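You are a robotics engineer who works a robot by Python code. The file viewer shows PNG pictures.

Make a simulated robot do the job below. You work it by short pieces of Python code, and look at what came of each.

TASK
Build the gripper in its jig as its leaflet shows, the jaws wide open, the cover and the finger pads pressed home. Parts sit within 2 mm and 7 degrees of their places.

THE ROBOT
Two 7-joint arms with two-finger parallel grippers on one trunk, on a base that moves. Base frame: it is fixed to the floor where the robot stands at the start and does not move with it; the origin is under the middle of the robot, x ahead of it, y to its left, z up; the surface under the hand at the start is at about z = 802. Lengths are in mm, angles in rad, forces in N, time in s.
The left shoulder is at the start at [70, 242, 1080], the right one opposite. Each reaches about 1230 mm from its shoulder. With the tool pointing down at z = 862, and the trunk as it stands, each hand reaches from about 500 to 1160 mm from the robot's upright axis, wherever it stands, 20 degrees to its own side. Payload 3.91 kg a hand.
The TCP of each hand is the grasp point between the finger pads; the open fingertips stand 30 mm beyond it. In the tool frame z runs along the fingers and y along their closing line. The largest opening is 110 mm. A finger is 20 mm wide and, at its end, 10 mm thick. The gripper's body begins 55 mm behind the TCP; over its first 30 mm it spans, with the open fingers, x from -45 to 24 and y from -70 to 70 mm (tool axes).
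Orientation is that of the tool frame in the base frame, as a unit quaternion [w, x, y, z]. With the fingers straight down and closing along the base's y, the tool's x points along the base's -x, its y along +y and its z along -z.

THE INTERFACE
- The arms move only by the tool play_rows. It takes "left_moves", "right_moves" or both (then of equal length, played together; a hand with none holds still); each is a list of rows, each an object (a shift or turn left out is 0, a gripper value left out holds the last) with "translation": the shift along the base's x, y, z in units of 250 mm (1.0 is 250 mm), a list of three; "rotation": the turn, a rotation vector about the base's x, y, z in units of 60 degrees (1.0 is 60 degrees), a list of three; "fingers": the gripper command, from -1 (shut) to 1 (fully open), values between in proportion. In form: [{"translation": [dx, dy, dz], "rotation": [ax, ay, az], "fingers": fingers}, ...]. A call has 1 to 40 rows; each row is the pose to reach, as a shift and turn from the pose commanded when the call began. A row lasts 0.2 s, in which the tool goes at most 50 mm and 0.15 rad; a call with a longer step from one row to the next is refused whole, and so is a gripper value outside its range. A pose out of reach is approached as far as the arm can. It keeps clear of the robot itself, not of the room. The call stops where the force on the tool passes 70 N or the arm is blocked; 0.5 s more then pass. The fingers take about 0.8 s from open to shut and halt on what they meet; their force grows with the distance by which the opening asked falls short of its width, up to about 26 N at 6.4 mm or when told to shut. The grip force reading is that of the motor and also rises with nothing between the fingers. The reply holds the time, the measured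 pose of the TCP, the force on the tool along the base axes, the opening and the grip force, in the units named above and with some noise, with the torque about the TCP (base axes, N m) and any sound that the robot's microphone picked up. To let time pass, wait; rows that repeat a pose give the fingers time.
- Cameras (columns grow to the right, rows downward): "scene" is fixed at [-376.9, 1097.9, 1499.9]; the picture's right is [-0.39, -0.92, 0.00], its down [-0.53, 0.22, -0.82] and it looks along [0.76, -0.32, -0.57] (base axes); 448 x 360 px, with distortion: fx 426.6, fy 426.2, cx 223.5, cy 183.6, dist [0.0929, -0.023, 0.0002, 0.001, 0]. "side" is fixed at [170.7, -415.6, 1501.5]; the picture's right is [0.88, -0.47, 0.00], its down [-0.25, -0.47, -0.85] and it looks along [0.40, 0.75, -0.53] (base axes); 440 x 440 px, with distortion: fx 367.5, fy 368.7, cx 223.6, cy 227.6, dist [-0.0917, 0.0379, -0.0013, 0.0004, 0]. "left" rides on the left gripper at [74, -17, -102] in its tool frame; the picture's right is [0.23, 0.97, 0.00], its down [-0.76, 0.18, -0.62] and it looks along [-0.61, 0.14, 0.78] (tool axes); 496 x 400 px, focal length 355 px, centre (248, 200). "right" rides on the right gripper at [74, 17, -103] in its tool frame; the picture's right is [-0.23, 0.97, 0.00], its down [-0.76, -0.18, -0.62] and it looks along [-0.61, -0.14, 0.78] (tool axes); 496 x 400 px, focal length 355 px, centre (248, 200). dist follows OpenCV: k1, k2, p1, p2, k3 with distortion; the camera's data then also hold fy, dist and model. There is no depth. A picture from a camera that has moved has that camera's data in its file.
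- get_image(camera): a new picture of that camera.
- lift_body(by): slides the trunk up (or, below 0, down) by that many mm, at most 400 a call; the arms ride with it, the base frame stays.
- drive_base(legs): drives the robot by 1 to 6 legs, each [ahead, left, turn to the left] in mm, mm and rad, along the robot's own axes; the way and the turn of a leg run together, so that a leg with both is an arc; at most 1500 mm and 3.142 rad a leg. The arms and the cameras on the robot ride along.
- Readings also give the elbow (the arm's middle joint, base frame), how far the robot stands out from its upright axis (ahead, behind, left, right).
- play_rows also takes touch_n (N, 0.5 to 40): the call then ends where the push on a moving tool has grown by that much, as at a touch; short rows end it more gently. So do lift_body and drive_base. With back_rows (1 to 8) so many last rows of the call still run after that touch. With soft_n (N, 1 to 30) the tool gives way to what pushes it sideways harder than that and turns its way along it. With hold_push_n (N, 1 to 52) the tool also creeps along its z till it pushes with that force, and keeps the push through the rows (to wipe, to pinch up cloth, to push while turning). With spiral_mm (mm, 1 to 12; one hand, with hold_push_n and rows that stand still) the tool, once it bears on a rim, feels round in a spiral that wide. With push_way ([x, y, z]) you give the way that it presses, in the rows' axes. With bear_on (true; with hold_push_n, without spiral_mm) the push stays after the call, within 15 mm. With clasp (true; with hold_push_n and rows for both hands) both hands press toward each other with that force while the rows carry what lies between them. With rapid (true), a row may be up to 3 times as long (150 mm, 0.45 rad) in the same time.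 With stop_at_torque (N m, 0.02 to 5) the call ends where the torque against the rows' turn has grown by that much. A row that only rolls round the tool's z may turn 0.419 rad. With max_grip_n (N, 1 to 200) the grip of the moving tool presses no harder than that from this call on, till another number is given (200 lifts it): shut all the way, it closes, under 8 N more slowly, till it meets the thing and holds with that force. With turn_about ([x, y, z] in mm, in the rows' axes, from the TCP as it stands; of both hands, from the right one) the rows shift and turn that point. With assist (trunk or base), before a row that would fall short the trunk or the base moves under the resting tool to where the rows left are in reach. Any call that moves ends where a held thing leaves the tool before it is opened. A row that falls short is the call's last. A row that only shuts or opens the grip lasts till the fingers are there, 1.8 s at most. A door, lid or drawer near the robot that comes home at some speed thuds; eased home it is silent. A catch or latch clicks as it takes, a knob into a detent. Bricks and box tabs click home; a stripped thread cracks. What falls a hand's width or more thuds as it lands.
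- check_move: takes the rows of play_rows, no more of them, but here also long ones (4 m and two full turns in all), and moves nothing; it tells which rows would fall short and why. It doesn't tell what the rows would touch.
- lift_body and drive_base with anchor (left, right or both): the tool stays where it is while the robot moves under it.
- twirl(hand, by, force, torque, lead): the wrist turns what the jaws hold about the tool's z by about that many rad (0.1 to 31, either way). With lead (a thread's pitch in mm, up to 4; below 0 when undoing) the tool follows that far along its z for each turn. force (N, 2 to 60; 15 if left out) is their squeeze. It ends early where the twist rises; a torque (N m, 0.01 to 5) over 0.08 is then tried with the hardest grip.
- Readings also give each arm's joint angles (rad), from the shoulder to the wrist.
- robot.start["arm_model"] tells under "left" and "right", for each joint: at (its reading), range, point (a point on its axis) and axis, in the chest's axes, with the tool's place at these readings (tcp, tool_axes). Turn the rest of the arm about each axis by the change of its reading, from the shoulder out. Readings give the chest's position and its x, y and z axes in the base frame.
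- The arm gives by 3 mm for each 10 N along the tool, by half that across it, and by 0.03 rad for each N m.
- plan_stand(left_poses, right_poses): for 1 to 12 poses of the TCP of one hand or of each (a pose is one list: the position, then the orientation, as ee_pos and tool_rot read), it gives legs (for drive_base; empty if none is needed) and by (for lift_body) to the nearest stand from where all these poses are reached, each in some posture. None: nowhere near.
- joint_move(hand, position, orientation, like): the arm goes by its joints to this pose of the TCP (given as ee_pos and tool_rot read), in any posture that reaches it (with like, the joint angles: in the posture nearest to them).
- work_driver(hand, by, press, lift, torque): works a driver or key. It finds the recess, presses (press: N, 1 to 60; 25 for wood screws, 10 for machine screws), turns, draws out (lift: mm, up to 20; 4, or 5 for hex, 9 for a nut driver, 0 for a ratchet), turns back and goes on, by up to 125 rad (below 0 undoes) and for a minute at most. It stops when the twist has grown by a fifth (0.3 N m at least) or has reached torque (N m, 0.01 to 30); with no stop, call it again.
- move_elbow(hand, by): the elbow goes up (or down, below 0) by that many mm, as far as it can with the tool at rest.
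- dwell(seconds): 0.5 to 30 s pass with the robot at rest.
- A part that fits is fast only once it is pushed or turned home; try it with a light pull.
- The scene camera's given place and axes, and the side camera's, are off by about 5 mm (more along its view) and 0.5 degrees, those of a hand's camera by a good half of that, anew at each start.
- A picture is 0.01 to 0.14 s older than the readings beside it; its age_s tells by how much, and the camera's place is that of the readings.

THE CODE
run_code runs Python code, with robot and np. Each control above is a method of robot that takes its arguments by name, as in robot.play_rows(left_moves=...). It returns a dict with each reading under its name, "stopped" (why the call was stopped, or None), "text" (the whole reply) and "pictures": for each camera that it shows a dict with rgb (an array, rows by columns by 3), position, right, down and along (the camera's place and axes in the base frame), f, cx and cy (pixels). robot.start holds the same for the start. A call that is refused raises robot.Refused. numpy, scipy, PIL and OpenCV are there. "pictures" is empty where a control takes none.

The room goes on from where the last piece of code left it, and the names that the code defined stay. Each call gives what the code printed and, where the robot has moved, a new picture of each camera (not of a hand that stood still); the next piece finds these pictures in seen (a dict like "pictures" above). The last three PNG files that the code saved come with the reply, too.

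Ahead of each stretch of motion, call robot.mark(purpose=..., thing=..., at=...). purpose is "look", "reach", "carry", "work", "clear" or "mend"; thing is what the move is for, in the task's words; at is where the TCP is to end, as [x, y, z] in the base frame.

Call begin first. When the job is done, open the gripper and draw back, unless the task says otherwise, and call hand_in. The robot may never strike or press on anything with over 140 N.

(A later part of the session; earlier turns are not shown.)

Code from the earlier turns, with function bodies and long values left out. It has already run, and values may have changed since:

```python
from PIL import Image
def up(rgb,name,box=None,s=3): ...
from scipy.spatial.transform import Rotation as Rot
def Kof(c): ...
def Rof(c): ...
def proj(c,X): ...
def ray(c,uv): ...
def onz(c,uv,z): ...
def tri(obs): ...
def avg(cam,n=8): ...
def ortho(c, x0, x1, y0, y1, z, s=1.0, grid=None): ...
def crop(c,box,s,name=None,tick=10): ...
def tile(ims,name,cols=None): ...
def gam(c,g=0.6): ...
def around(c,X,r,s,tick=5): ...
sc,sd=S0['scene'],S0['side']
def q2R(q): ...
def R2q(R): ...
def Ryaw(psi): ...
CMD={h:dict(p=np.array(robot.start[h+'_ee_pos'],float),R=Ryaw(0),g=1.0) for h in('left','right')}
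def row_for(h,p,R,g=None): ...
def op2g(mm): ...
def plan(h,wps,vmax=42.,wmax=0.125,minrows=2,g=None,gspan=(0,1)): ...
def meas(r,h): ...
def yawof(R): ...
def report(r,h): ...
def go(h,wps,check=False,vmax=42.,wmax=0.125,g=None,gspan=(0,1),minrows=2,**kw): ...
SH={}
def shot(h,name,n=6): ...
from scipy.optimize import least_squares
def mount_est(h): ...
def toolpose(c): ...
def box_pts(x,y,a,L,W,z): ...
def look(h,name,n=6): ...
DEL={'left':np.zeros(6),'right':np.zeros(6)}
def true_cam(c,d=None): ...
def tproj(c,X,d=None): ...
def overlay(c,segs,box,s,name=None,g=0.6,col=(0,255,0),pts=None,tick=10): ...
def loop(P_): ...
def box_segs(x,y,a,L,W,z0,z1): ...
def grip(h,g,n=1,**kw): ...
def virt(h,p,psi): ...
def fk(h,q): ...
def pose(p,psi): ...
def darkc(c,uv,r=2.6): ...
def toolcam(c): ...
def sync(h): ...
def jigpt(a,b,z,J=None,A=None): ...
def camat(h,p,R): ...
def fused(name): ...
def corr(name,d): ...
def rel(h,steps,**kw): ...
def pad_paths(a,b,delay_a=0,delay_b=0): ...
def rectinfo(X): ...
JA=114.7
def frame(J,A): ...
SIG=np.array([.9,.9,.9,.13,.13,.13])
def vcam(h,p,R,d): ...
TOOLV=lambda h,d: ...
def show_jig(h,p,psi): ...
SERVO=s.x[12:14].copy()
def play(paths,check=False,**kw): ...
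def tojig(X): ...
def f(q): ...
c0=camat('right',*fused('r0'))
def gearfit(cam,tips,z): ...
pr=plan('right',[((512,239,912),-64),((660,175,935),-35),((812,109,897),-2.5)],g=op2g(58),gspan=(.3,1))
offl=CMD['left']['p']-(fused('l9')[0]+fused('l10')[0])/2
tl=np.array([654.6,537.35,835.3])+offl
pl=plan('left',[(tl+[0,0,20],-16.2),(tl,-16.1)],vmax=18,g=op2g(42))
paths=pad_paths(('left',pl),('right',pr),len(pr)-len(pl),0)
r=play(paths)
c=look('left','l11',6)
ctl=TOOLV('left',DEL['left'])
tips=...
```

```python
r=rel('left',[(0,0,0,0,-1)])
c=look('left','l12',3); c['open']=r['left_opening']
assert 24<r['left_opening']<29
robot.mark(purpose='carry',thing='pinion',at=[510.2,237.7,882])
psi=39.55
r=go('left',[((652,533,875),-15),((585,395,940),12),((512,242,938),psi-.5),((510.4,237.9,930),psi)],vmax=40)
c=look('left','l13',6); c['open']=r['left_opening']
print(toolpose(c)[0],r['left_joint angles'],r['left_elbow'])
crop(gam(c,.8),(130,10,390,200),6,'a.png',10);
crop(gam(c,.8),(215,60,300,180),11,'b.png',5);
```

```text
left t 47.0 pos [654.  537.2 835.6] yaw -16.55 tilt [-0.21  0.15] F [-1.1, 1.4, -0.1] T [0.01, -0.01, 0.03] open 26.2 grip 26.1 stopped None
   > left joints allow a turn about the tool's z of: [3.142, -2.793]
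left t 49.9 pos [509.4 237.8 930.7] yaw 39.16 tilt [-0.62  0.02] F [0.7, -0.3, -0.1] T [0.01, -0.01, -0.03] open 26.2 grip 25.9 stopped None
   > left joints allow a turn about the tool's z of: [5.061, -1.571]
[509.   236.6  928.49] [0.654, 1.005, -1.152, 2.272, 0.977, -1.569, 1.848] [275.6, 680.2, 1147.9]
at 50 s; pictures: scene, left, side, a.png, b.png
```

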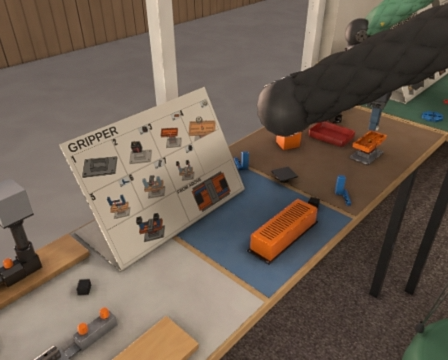

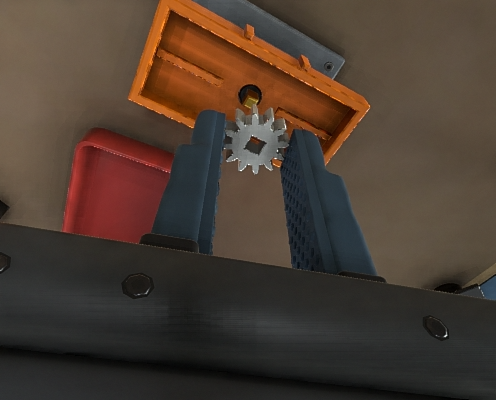

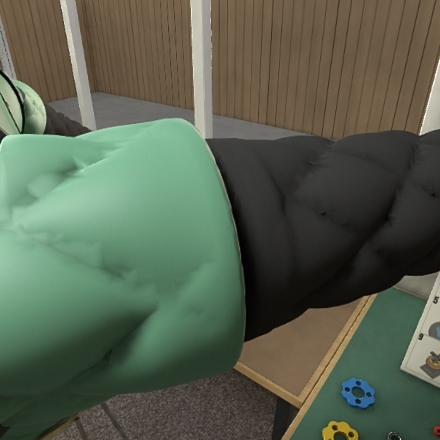

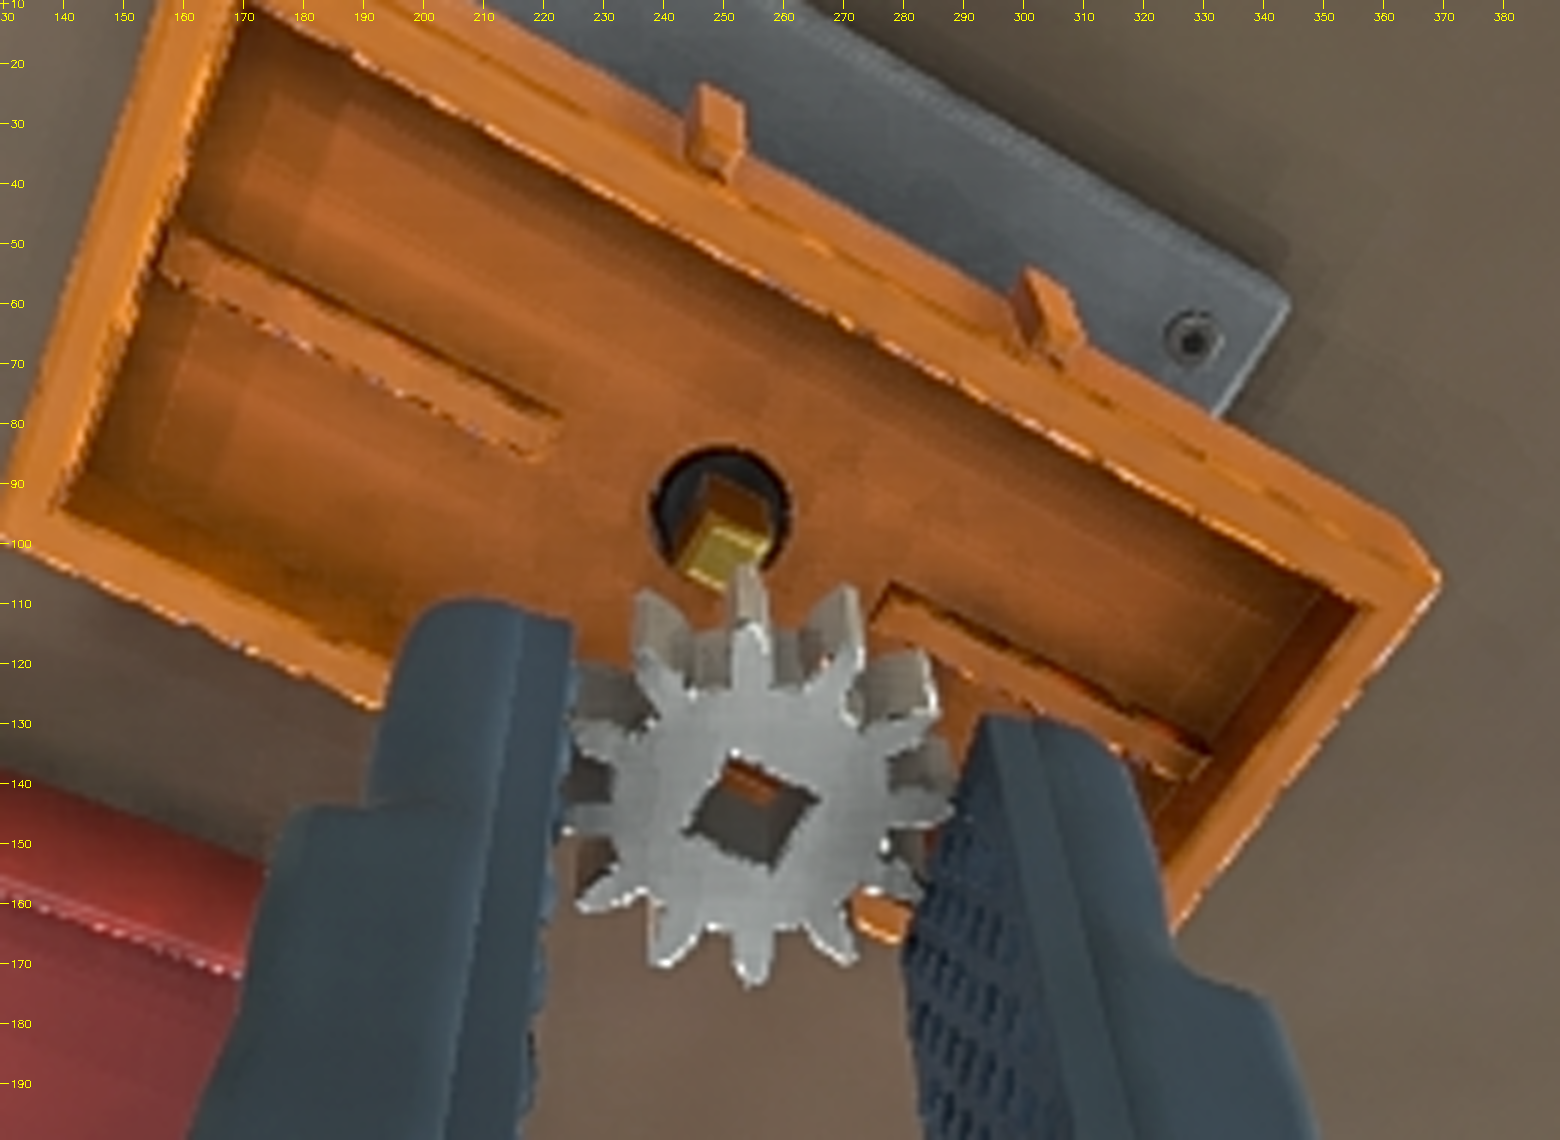

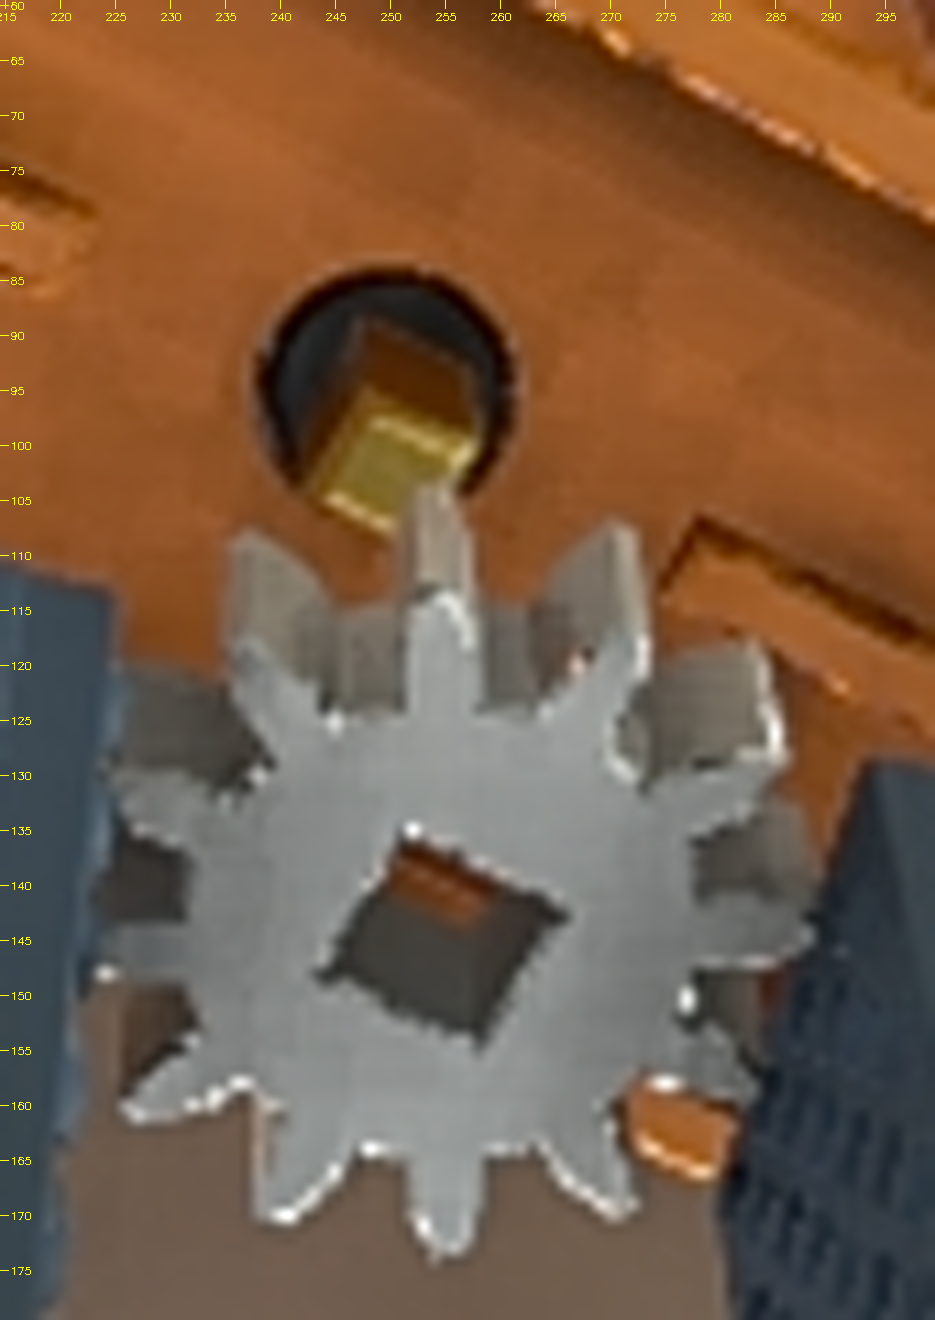

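```python
c=SH['l13']
tips=np.array([(254.3,113),(272.7,116.5),(285.7,128.5),(289,144.3),(283.5,159),(271.5,170),(254.7,174),(239,171),(225.5,160.5),(221,145.3),(223.5,130.3),(236,117.3)])
for z in (24.5,25.3): print(gearfit(ctl,tips,z))
s13=darkc(c,(328,66.5),3)
def f(q):
    d=q[:6]; H=q[6:8]; ha=q[8]; zr=q[9]; S=q[10:12]; zs=q[12]; dep=q[13]
    cc=camat('left',*corr('l13',d)); hp=frame(H,ha); sp=frame(S,JA)
    res=[(proj(cc,[hp(54.8,26,zr-.7),hp(-54.8,-26,zr-.7)])-[(369.8,105.3),(127.3,98.5)]).ravel()/.6,
         (proj(cc,[hp(50.2,21.2,zr-.7),hp(-50.2,-21.2,zr-.7)])-[(355.5,110.3),(139.5,94)]).ravel()/.6,
         (proj(cc,[hp(0,0,zr-dep),hp(50,21,zr-dep)])-[(249.7,94.8),(348.7,108.5)]).ravel()/[.3,.3,2,2],
         (proj(cc,[sp(-3.25,3.25,zs-.5),sp(3.25,3.25,zs-.5),sp(-3.25,-3.25,zs-.5),sp(-3.25,3.25,zs-8.3),sp(3.25,3.25,zs-8.3)])-[(247.5,95.3),(258.3,100),(242.3,104.7),(247.3,88),(257,93)]).ravel()/.5,
         (proj(cc,[jigpt(42.52,24.27,807.3)])-s13).ravel()/.25,
         d/SIG,(S-SERVO)/.4,(S-H)/.3,[(zs-857.2)/.5,(zr-dep+8.3-zs)/.4,(dep-9.7)/.4]]
    return np.concatenate(res)
s=least_squares(f,np.r_[np.zeros(6),SERVO,JA,858.5,SERVO,857.2,9.7]); print(s.x); print(s.fun)
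p,R=corr('l13',s.x[:6]); print(p,yawof(R),np.degrees(R[:2,2]))
g_=gearfit(ctl,tips,25.2)
pb=p+R@np.r_[g_[0][:2],33]; print('bore bottom',pb,'err',pb[:2]-s.x[10:12],'teeth world',yawof(R)+g_[2]*-1,yawof(R)+g_[2])
```

```text
(array([ 0.97, -0.03, 24.5 ]), np.float64(13.82909764174626), np.float64(-14.651722104520264))
(array([ 0.52,  0.09, 25.3 ]), np.float64(13.918125771359955), np.float64(-14.651722104520257))
[ -0.14   0.24  -1.2    0.03   0.     0.   510.11 236.86 114.99 858.87 510.35 237.42 857.43   9.86]
[-1.01  1.17  1.1  -0.38  0.84 -0.49  0.5   0.13 -0.69  1.08  1.28 -2.79 -0.6  -2.8   0.65 -0.61 -2.05  0.38 -0.3   0.19  2.4   1.52 -0.22 -0.13 -0.16  0.27
 -1.33  0.22  0.02  0.01  0.36 -0.68  0.82  1.85  0.47 -0.33  0.41]
[509.06 237.44 928.4 ] 39.161682006889194 [-0.69 -0.06]
bore bottom [508.17 237.1  895.41] err [-2.19 -0.32] teeth world 53.81340411140944 24.509959902368948
at 50 s; pictures: none, as the robot has not moved
```

```python
HOUS=s.x[6:10].copy(); SHAFT=s.x[10:13].copy()
def step(h,d,rv=(0,0,0),vmax=20,g=None,**kw):
    c=CMD[h]; R=Rot.from_rotvec(np.radians(rv)).as_matrix()@c['R']
    return go(h,[(c['p']+np.array(d,float),R)],vmax=vmax,g=g,**kw)
r=step('left',(1.85,.3,-35.3),(0,-.6,.9),vmax=14)
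c=look('left','l14',8); c['open']=r['left_opening']
print(toolpose(c)[0])
crop(gam(c,.8),(90,10,410,200),5,'a.png',10);
crop(gam(c,.6),(225,100,290,175),16,'b.png',5);
```

```text
left t 51.2 pos [510.7 237.2 894.7] yaw 39.77 tilt [0. 0.] F [0.0, -0.2, -0.2] T [0.01, 0.01, 0.01] open 26.2 grip 25.6 stopped None
   > left joints allow a turn about the tool's z of: [5.061, -1.745]
[512.82 238.08 893.74]
at 51 s; pictures: scene, left, side, a.png, b.png
```

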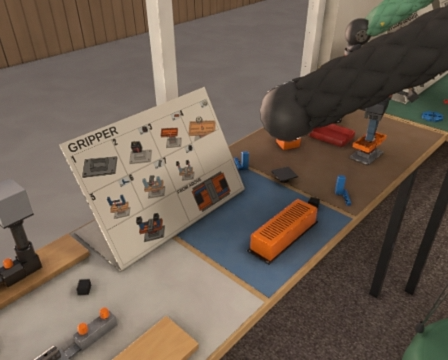

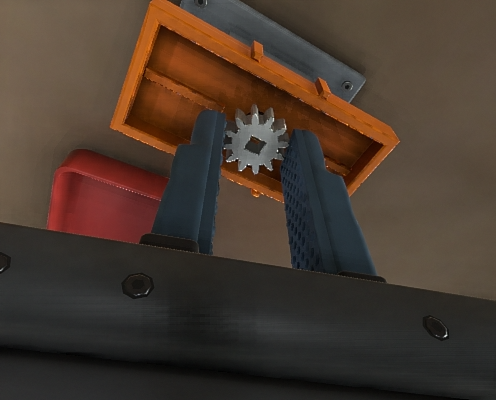

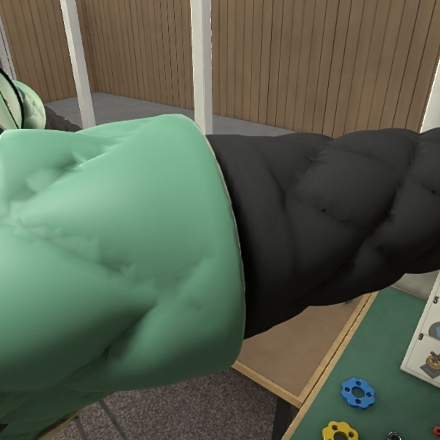

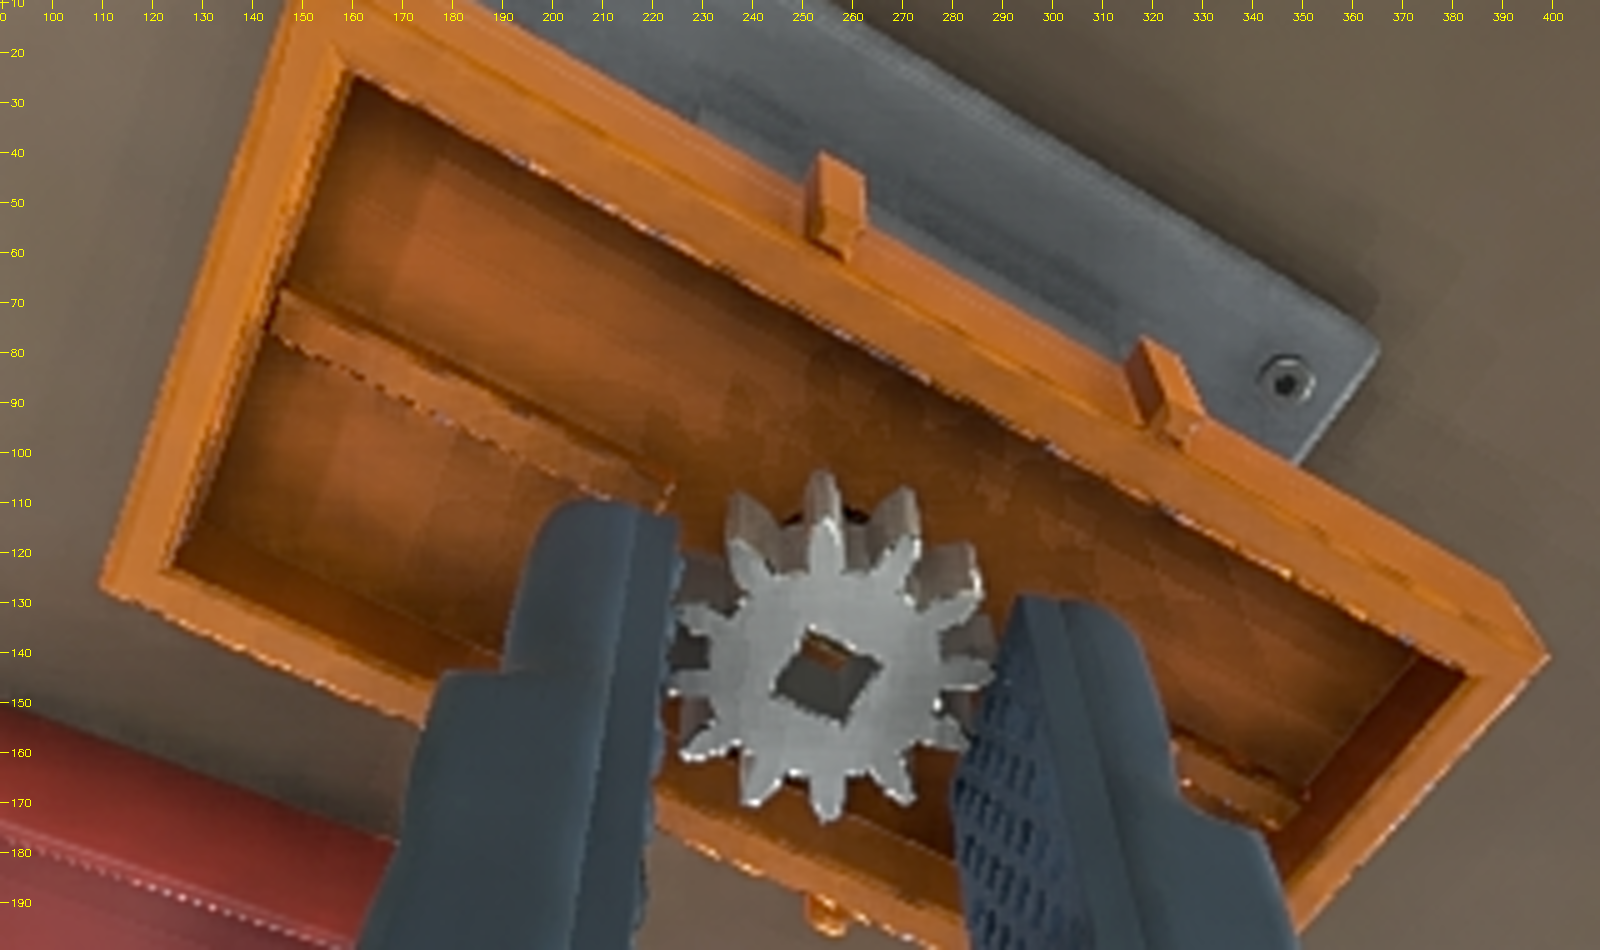

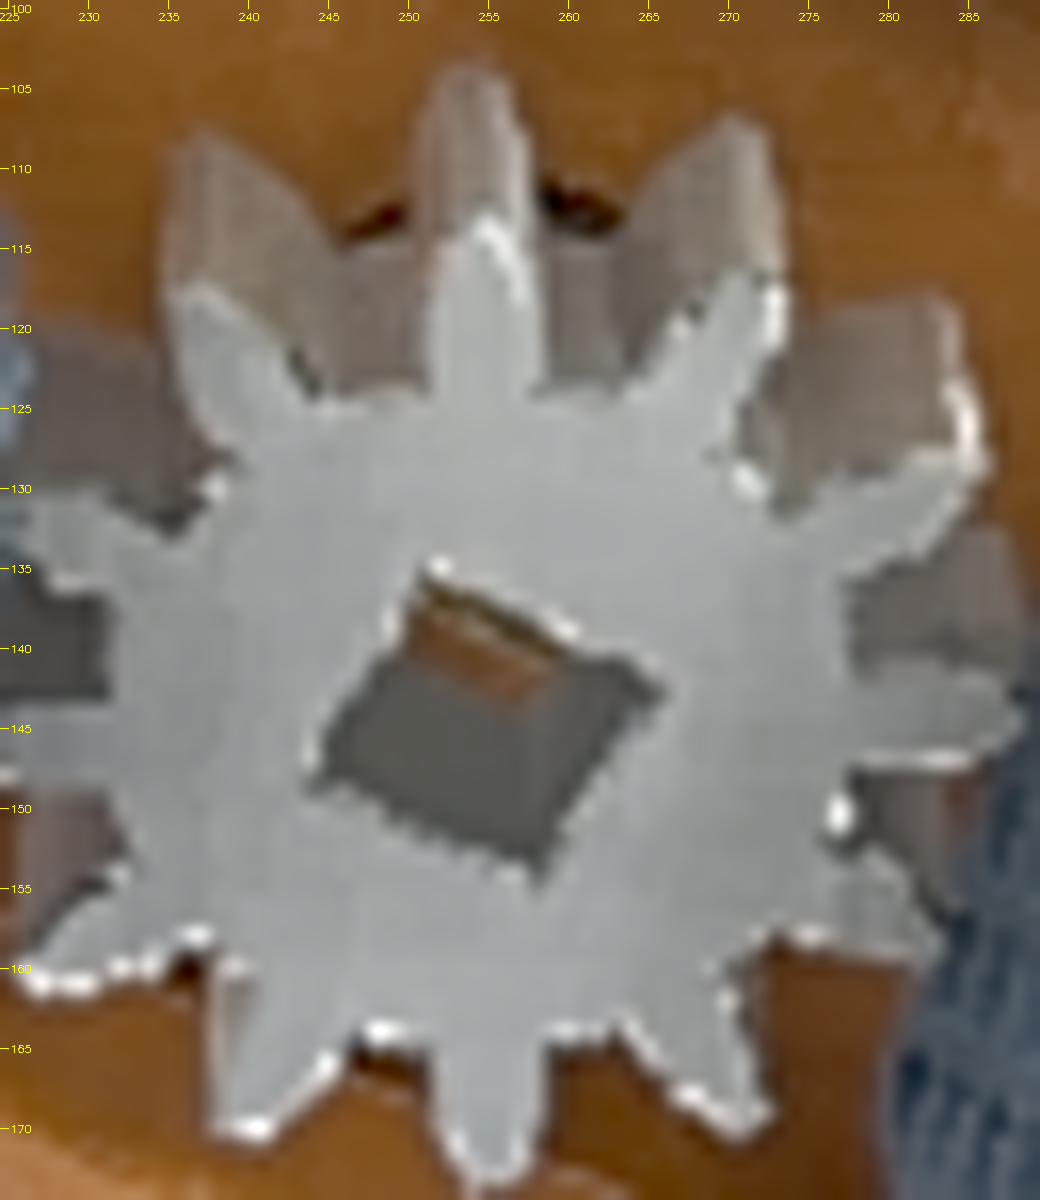

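```python
c=SH['l14']
s14=darkc(c,(346.5,86.3),3.3); print(s14)
def f(q):
    d=q[:6]; H=q[6:8]; ha=q[8]; zr=q[9]; S=q[10:12]; zs=q[12]; dep=q[13]; d2=q[14:20]; oL,iL,iW=q[20:23]
    cc=camat('left',*corr('l13',d)); c2=camat('left',*corr('l14',d2)); hp=frame(H,ha); sp=frame(S,JA)
    res=[(proj(cc,[hp(oL,26,zr-.7),hp(-oL,-26,zr-.7)])-[(369.8,105.3),(127.3,98.5)]).ravel()/.6,
         (proj(cc,[hp(iL,iW,zr-.7),hp(-iL,-iW,zr-.7)])-[(355.5,110.3),(139.5,94)]).ravel()/.6,
         (proj(cc,[hp(0,0,zr-dep)])-[(249.7,94.8)]).ravel()/.3,
         (proj(cc,[sp(-3.25,3.25,zs-.5),sp(3.25,3.25,zs-.5),sp(-3.25,-3.25,zs-.5),sp(-3.25,3.25,zs-8.3),sp(3.25,3.25,zs-8.3)])-[(247.5,95.3),(258.3,100),(242.3,104.7),(247.3,88),(257,93)]).ravel()/.6,
         (proj(cc,[jigpt(42.52,24.27,807.3)])-s13).ravel()/.25,(proj(c2,[jigpt(42.52,24.27,807.3)])-s14).ravel()/.25,
         (proj(c2,[hp(oL,26,zr-.7),hp(-oL,-26,zr-.7)])-[(399.7,141),(109,127.3)]).ravel()/.6,
         (proj(c2,[hp(iL,iW,zr-.7),hp(-iL,-iW,zr-.7),hp(-iL,iW,zr-.7)])-[(383,144.5),(123.7,122.7),(160,24.7)]).ravel()/.6,
         (tojig(onz(c2,[(250.8,137.7),(258.5,141.3)],zs-.5))[:,1]-tojig(np.r_[S,0])[0,1]+3.25)/.2,
         (np.linalg.norm(onz(c2,[(246.3,114),(249.5,112.3),(258.7,111),(263,112.7)],zr-dep)[:,:2]-H,axis=1)-6.4)/.25,
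         d/SIG,d2/SIG,(S-SERVO)/.4,(S-H)/.3,[(zs-857.2)/.5,(zr-dep+8.3-zs)/.4,(dep-9.7)/.4,(oL-54.8)/.4,(iL-50.2)/.4,(iW-21.2)/.2]]
    return np.concatenate(res)
s=least_squares(f,np.r_[np.zeros(6),SERVO,JA,858.5,SERVO,857.2,9.7,np.zeros(6),54.8,50.2,21.2]); print(s.x); print(s.fun)
p,R=corr('l14',s.x[14:20]); print(p,yawof(R),np.degrees(R[:2,2]))
for z in (24.4,25.2,26):
    g_=gearfit(ctl,tips,z)
    pb=p+R@np.r_[g_[0][:2],z+8]; e=pb[:2]-s.x[10:12]; print('bore bottom',pb,'err',e,'in jig axes',tojig(pb)[0,:2]-tojig(np.r_[s.x[10:12],0])[0,:2],'teeth world',yawof(R)-g_[2]-30)
```

```text
[346.59  86.6 ]
[ -0.17   0.12  -0.41  -0.02   0.01  -0.05 510.22 236.87 115.01 859.33 510.33 237.37 857.53   9.89  -0.32  -0.83  -1.42   0.04   0.06   0.07  55.26  50.26
  21.18]
[-0.17  1.94  0.1  -0.54  0.63 -0.21  0.78  0.48 -0.67  1.7  -0.26 -2.87  0.72 -1.07 -1.43 -0.26 -0.01 -0.31  2.18  0.77 -0.56 -0.64  0.24  0.24 -0.24 -0.37
  1.2  -0.25 -0.37  0.29  1.82  0.47 -1.83 -0.75  0.8   1.08 -0.06 -0.64 -0.71 -1.19 -0.19  0.14 -0.45 -0.18  0.05 -0.35 -0.36 -0.92 -1.58  0.27  0.44  0.52
  0.29 -0.81  0.37  1.67  0.66  0.52  0.48  1.16  0.15 -0.12]
[511.44 236.81 892.79] 39.84562782113072 [-0.    0.01]
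bore bottom [510.68 236.13 860.39] err [ 0.35 -1.24] in jig axes [-1.27  0.2 ] teeth world 24.497349925650965
bore bottom [510.94 236.5  859.59] err [ 0.62 -0.86] in jig axes [-1.04 -0.2 ] teeth world 24.497349925650965
bore bottom [511.21 236.88 858.79] err [ 0.88 -0.49] in jig axes [-0.81 -0.6 ] teeth world 24.497349925650973
at 51 s; pictures: none, as the robot has not moved
```

```python
HOUS=s.x[6:10].copy(); SHAFT=s.x[10:13].copy(); HD=s.x[20:23].copy()
dx,dy,da=-0.6,.86,.25
r=rel('left',[(dx,dy,-z,da) for z in (.5,1.3,2.2,3.2,4.4,6,7.7,9.2,10.4,11.6,12.8,14)],touch_n=4)
c=look('left','l15',8); c['open']=r['left_opening']
print(toolpose(c)[0])
crop(gam(c,.8),(90,10,410,200),5,'a.png',10);
crop(gam(c,.6),(225,100,290,175),16,'b.png',5);
```

```text
left t 53.8 pos [511.1 239.5 886.9] yaw 40.24 tilt [ 0.08 -0.22] F [0.3, -0.6, -0.4] T [-0.02, 0.02, -0.04] open 26.2 grip 26.3 stopped stopped in row 10 (left hand): the force on the tool changed by as much as was asked; the commanded pose now lies on the row's line, as far along as the tool got
   > left joints allow a turn about the tool's z of: [5.061, -1.745]
   > stopped in row 10 (left hand): the force on the tool changed by as much as was asked; the commanded pose now lies on the row's line, as far along as the tool got
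[512.32 238.21 884.74]
at 54 s; pictures: scene, left, side, a.png, b.png
```

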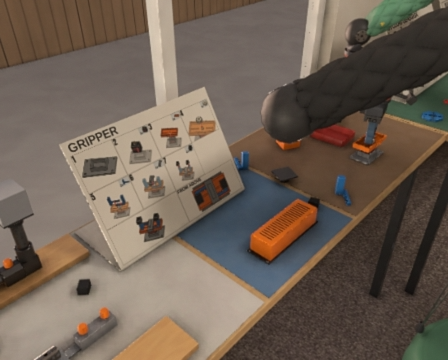

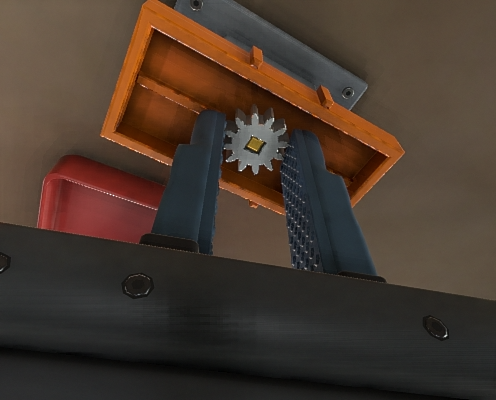

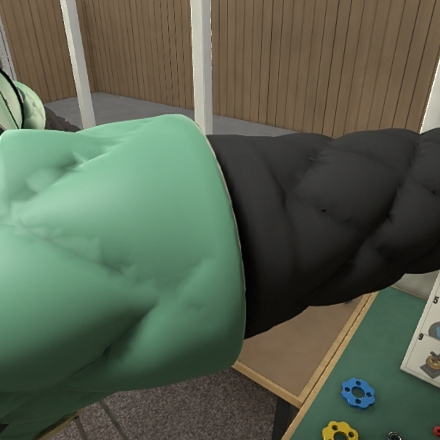

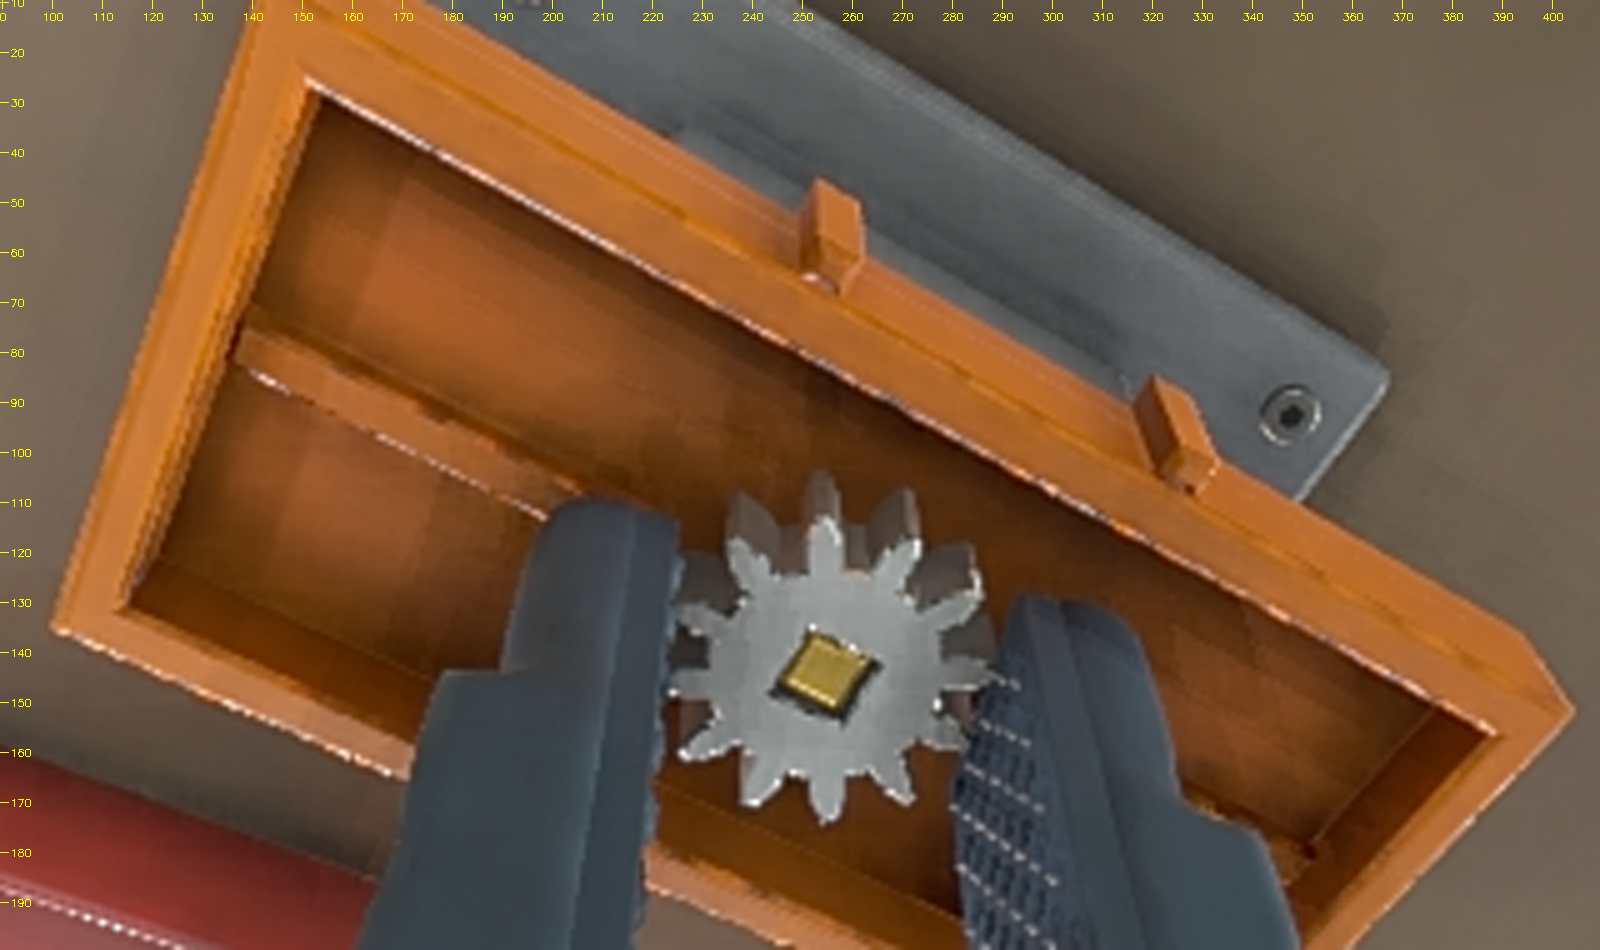

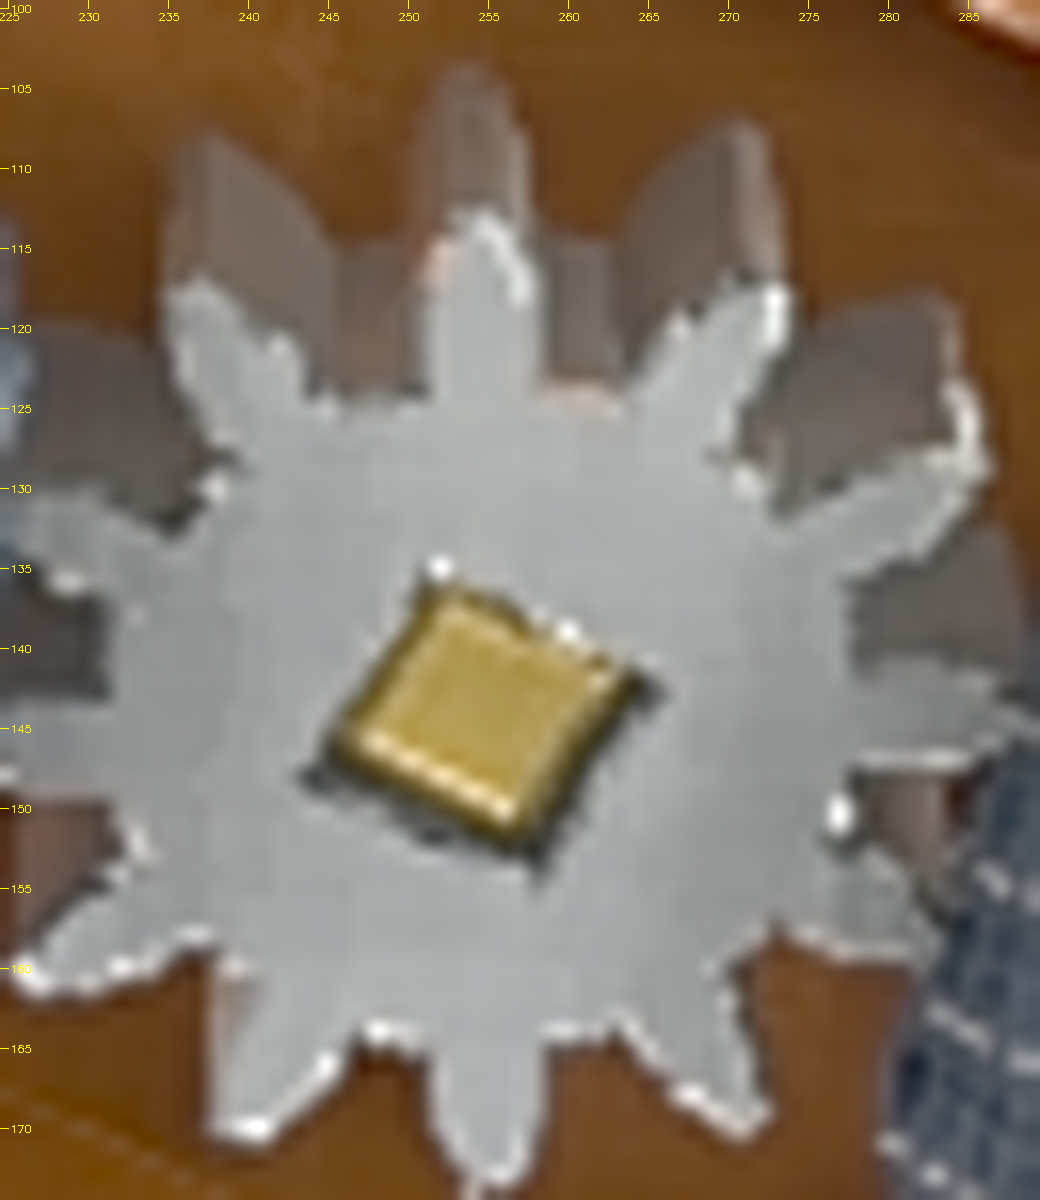

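```python
def refine(c,X,uv):
    def mk(q):
        o=dict(c); o['position']=c['position']+q[:3]
        Rc=Rof(c).T@Rot.from_rotvec(np.radians(q[3:])).as_matrix(); o['right'],o['down'],o['along']=Rc.T
        return o
    s=least_squares(lambda q:np.r_[(proj(mk(q),X)-uv).ravel()/.4,q[:3]/6,q[3:]/.5],np.zeros(6)); print(s.x,s.fun[:-6]*.4)
    return mk(s.x)
hp0=frame([610.8,100.2],49.75)
Xk=[jigpt(42.5,-24.3,807.3),jigpt(42.5,24.3,807.3),jigpt(-42.5,24.3,807.3),[654.6,537.4,810],[321.3,898.7,853],hp0(55,-26,825),hp0(55,26,825),hp0(-55,26,825),hp0(-55,-26,825)]
scR=refine(sc,np.array(Xk),np.array([(353,155.7),(366.8,161),(379,150.8),(260.7,151),(185.2,233.5),(364,121.3),(363,126),(398.8,130.5),(399.3,124.5)]))
sdR=refine(sd,np.array(Xk),np.array([(215.8,291.2),(205.3,300.6),(229,314.2),(218.3,235.3),(98.2,201.8),(295,303.7),(275.3,301.3),(271,332.7),(292.5,335.5)]))
c0l=camat('left',*fused('l0'))
print('A top',tri([(scR,(341.2,176.5)),(sdR,(148.5,262.5))]))
print('A tip',tri([(scR,(348,202.3)),(sdR,(131,279.3))]))
print('A rack back',onz(sdR,[(131,280.3),(152,279.5)],810),onz(sdR,[(131.5,282.5),(152,282)],802))
print('B top',tri([(scR,(244.5,152)),(sdR,(191.2,216)),(c0l,(220,180.5))]))
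print('B top rect',rectinfo(onz(c0l,[(213.3,173.7),(229.7,179),(224.5,188),(210.3,183)],856)))
print('B base',onz(c0l,[(216.3,149.5),(239,157.5)],802),onz(c0l,[(239.3,161),(221.3,195.7)],810))
print('pad1',tri([(scR,(313.5,200)),(sdR,(133,257.3))]))
print('pad2',tri([(scR,(84,282.5)),(sdR,(81,187.7)),(camat('left',*fused('l5')),(350.5,98.5))]))
c=SH['l10']; crop(gam(c,.7),(400,0,496,100),10,'a.png',5)
cl=camat('left',*fused('l10')); cl['rgb']=c['rgb']
Image.fromarray(ortho(gam(cl,.7),590,670,600,660,810,12,10)).save('b.png')
```

```text
[-12.65   6.94   2.03   0.15   0.05   0.39] [-0.87 -0.44  0.01 -0.33  0.72 -0.72 -1.28 -0.63  0.31  0.44  0.48 -0.63  0.83  1.33  0.26  0.95 -0.55  0.02]
[-3.19  1.43 -2.9   0.33 -0.07 -0.06] [ 0.12  0.09 -0.47  0.19  0.96  0.31  0.64 -0.5  -0.33  0.13 -0.11  0.36 -0.16 -0.05 -0.41 -0.54 -0.19  0.02]
A top (array([373.03, 437.62, 855.87]), [array([-0.1, -0.2]), array([-0.1,  0.1])])
A tip (array([317.63, 446.88, 808.77]), [array([0.2, 0.2]), array([ 0.1, -0.2])])
A rack back [[315.54 440.32 810.  ]
 [371.44 415.45 810.  ]] [[315.77 439.79 802.  ]
 [370.13 414.2  802.  ]]
B top (array([589.5 , 621.95, 859.19]), [array([ 0.1, -0. ]), array([-0.,  0.]), array([0.3, 0.3])])
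B top rect (array([592.28, 621.29, 856.  ]), [20.16, 14.71, 18.01, 13.97], -9.21, 80.67)
B base [[583.5  611.86 802.  ]
 [588.36 642.58 802.  ]] [[588.5  643.2  810.  ]
 [649.2  631.25 810.  ]]
pad1 (array([350.26, 533.93, 820.29]), [array([0., 0.]), array([ 0. , -0.1])])
pad2 (array([ 291.95, 1129.58,  824.48]), [array([0.7, 0.7]), array([ 0.4, -0.4]), array([ 0.7, -0.1])])
at 54 s; pictures: a.png, b.png
```

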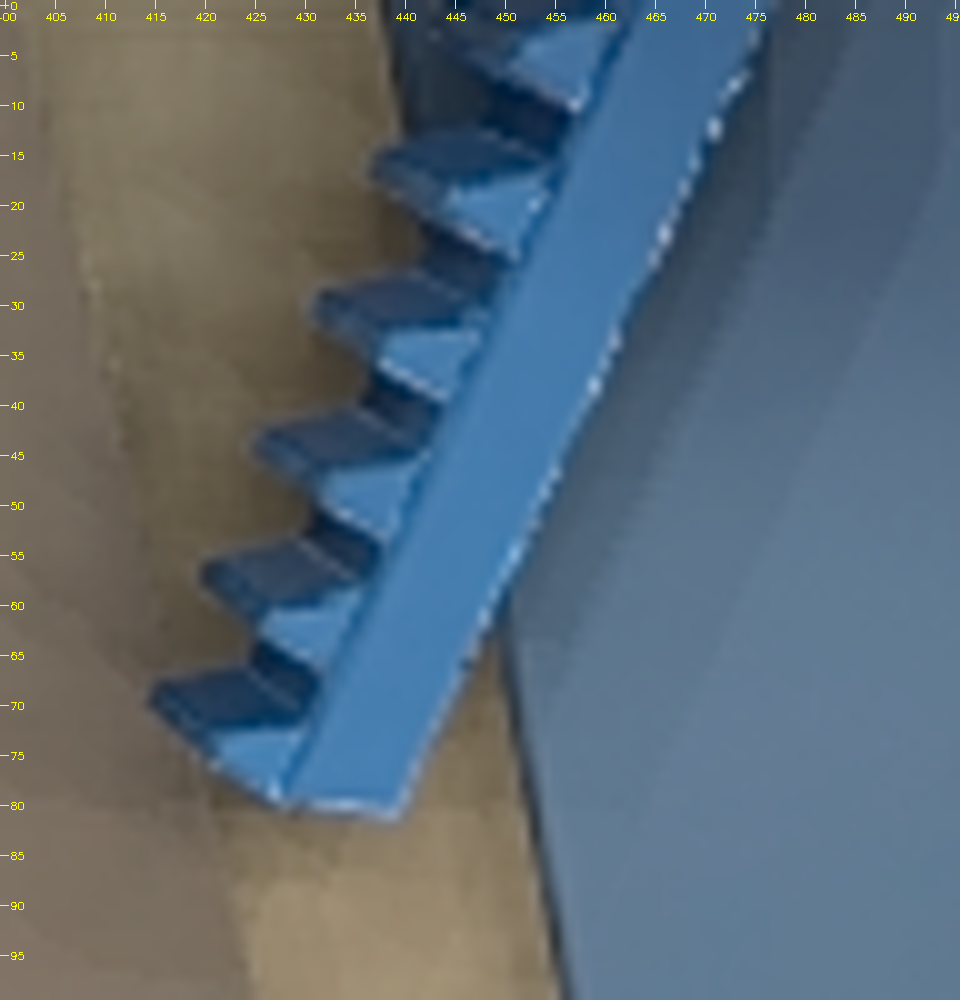

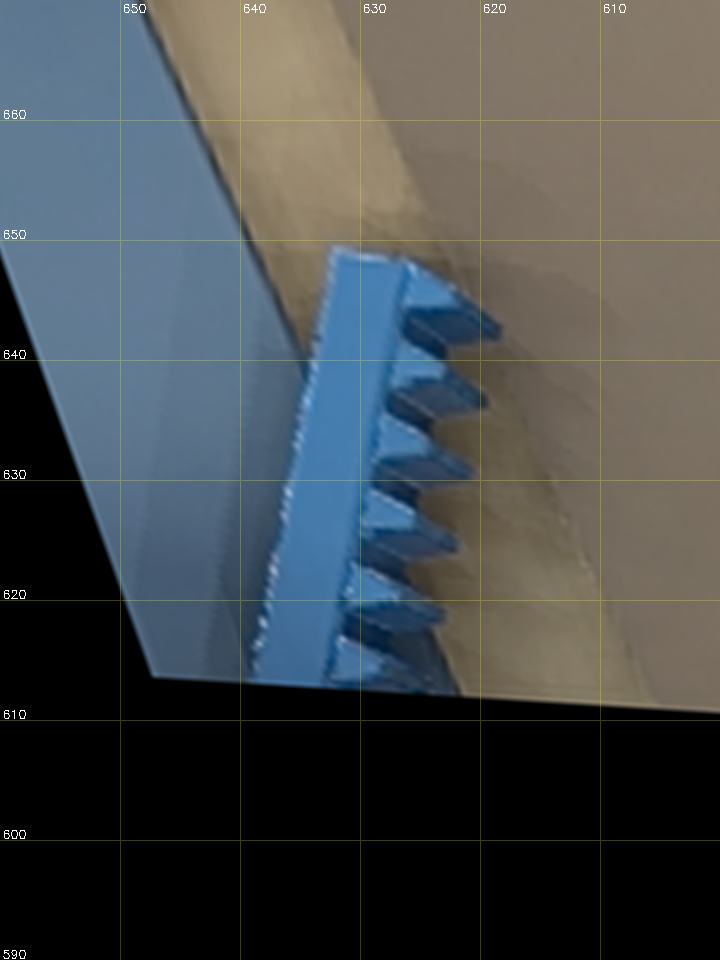

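```python
robot.mark(purpose='clear',thing='pinion',at=[511,239,920])
r=rel('left',[(0,0,-1,0,-1)]+[(0,0,-1,0,op2g(35))]*2)
c=look('left','l16',4); c['open']=r['left_opening']
crop(gam(c,.6),(215,100,300,185),12,'b.png',5);
robot.mark(purpose='reach',thing='jaw',at=[372,437,856])
r=go('left',[((510,241,922),41),((440,340,930),54),((369,430,906),66)],vmax=38,g=op2g(40),gspan=(.3,1))
c=look('left','l17',6); c['open']=r['left_opening']
print(toolpose(c)[0],r['left_joint angles'],r['left_elbow'])
crop(gam(c,.7),(200,10,400,170),8,'a.png',10);
```

```text
left t 54.7 pos [511.4 240.3 883.7] yaw 40.24 tilt [-0.18 -0.19] F [-0.4, 0.0, -0.3] T [0.02, 0.02, 0.0] open 34.6 grip 0.2 stopped None
   > left joints allow a turn about the tool's z of: [5.061, -1.745]
left t 57.1 pos [369.8 427.7 904.5] yaw 65.92 tilt [-0.03 -0.16] F [0.0, -0.3, 0.4] T [-0.03, 0.0, 0.02] open 39.9 grip 0.0 stopped None
   > left joints allow a turn about the tool's z of: [5.061, -0.873]
[369.66 428.95 903.86] [0.344, 1.518, -1.126, 2.389, 0.906, -1.108, 2.169] [105.7, 778.6, 1342.8]
at 57 s; pictures: scene, left, side, b.png, a.png
```

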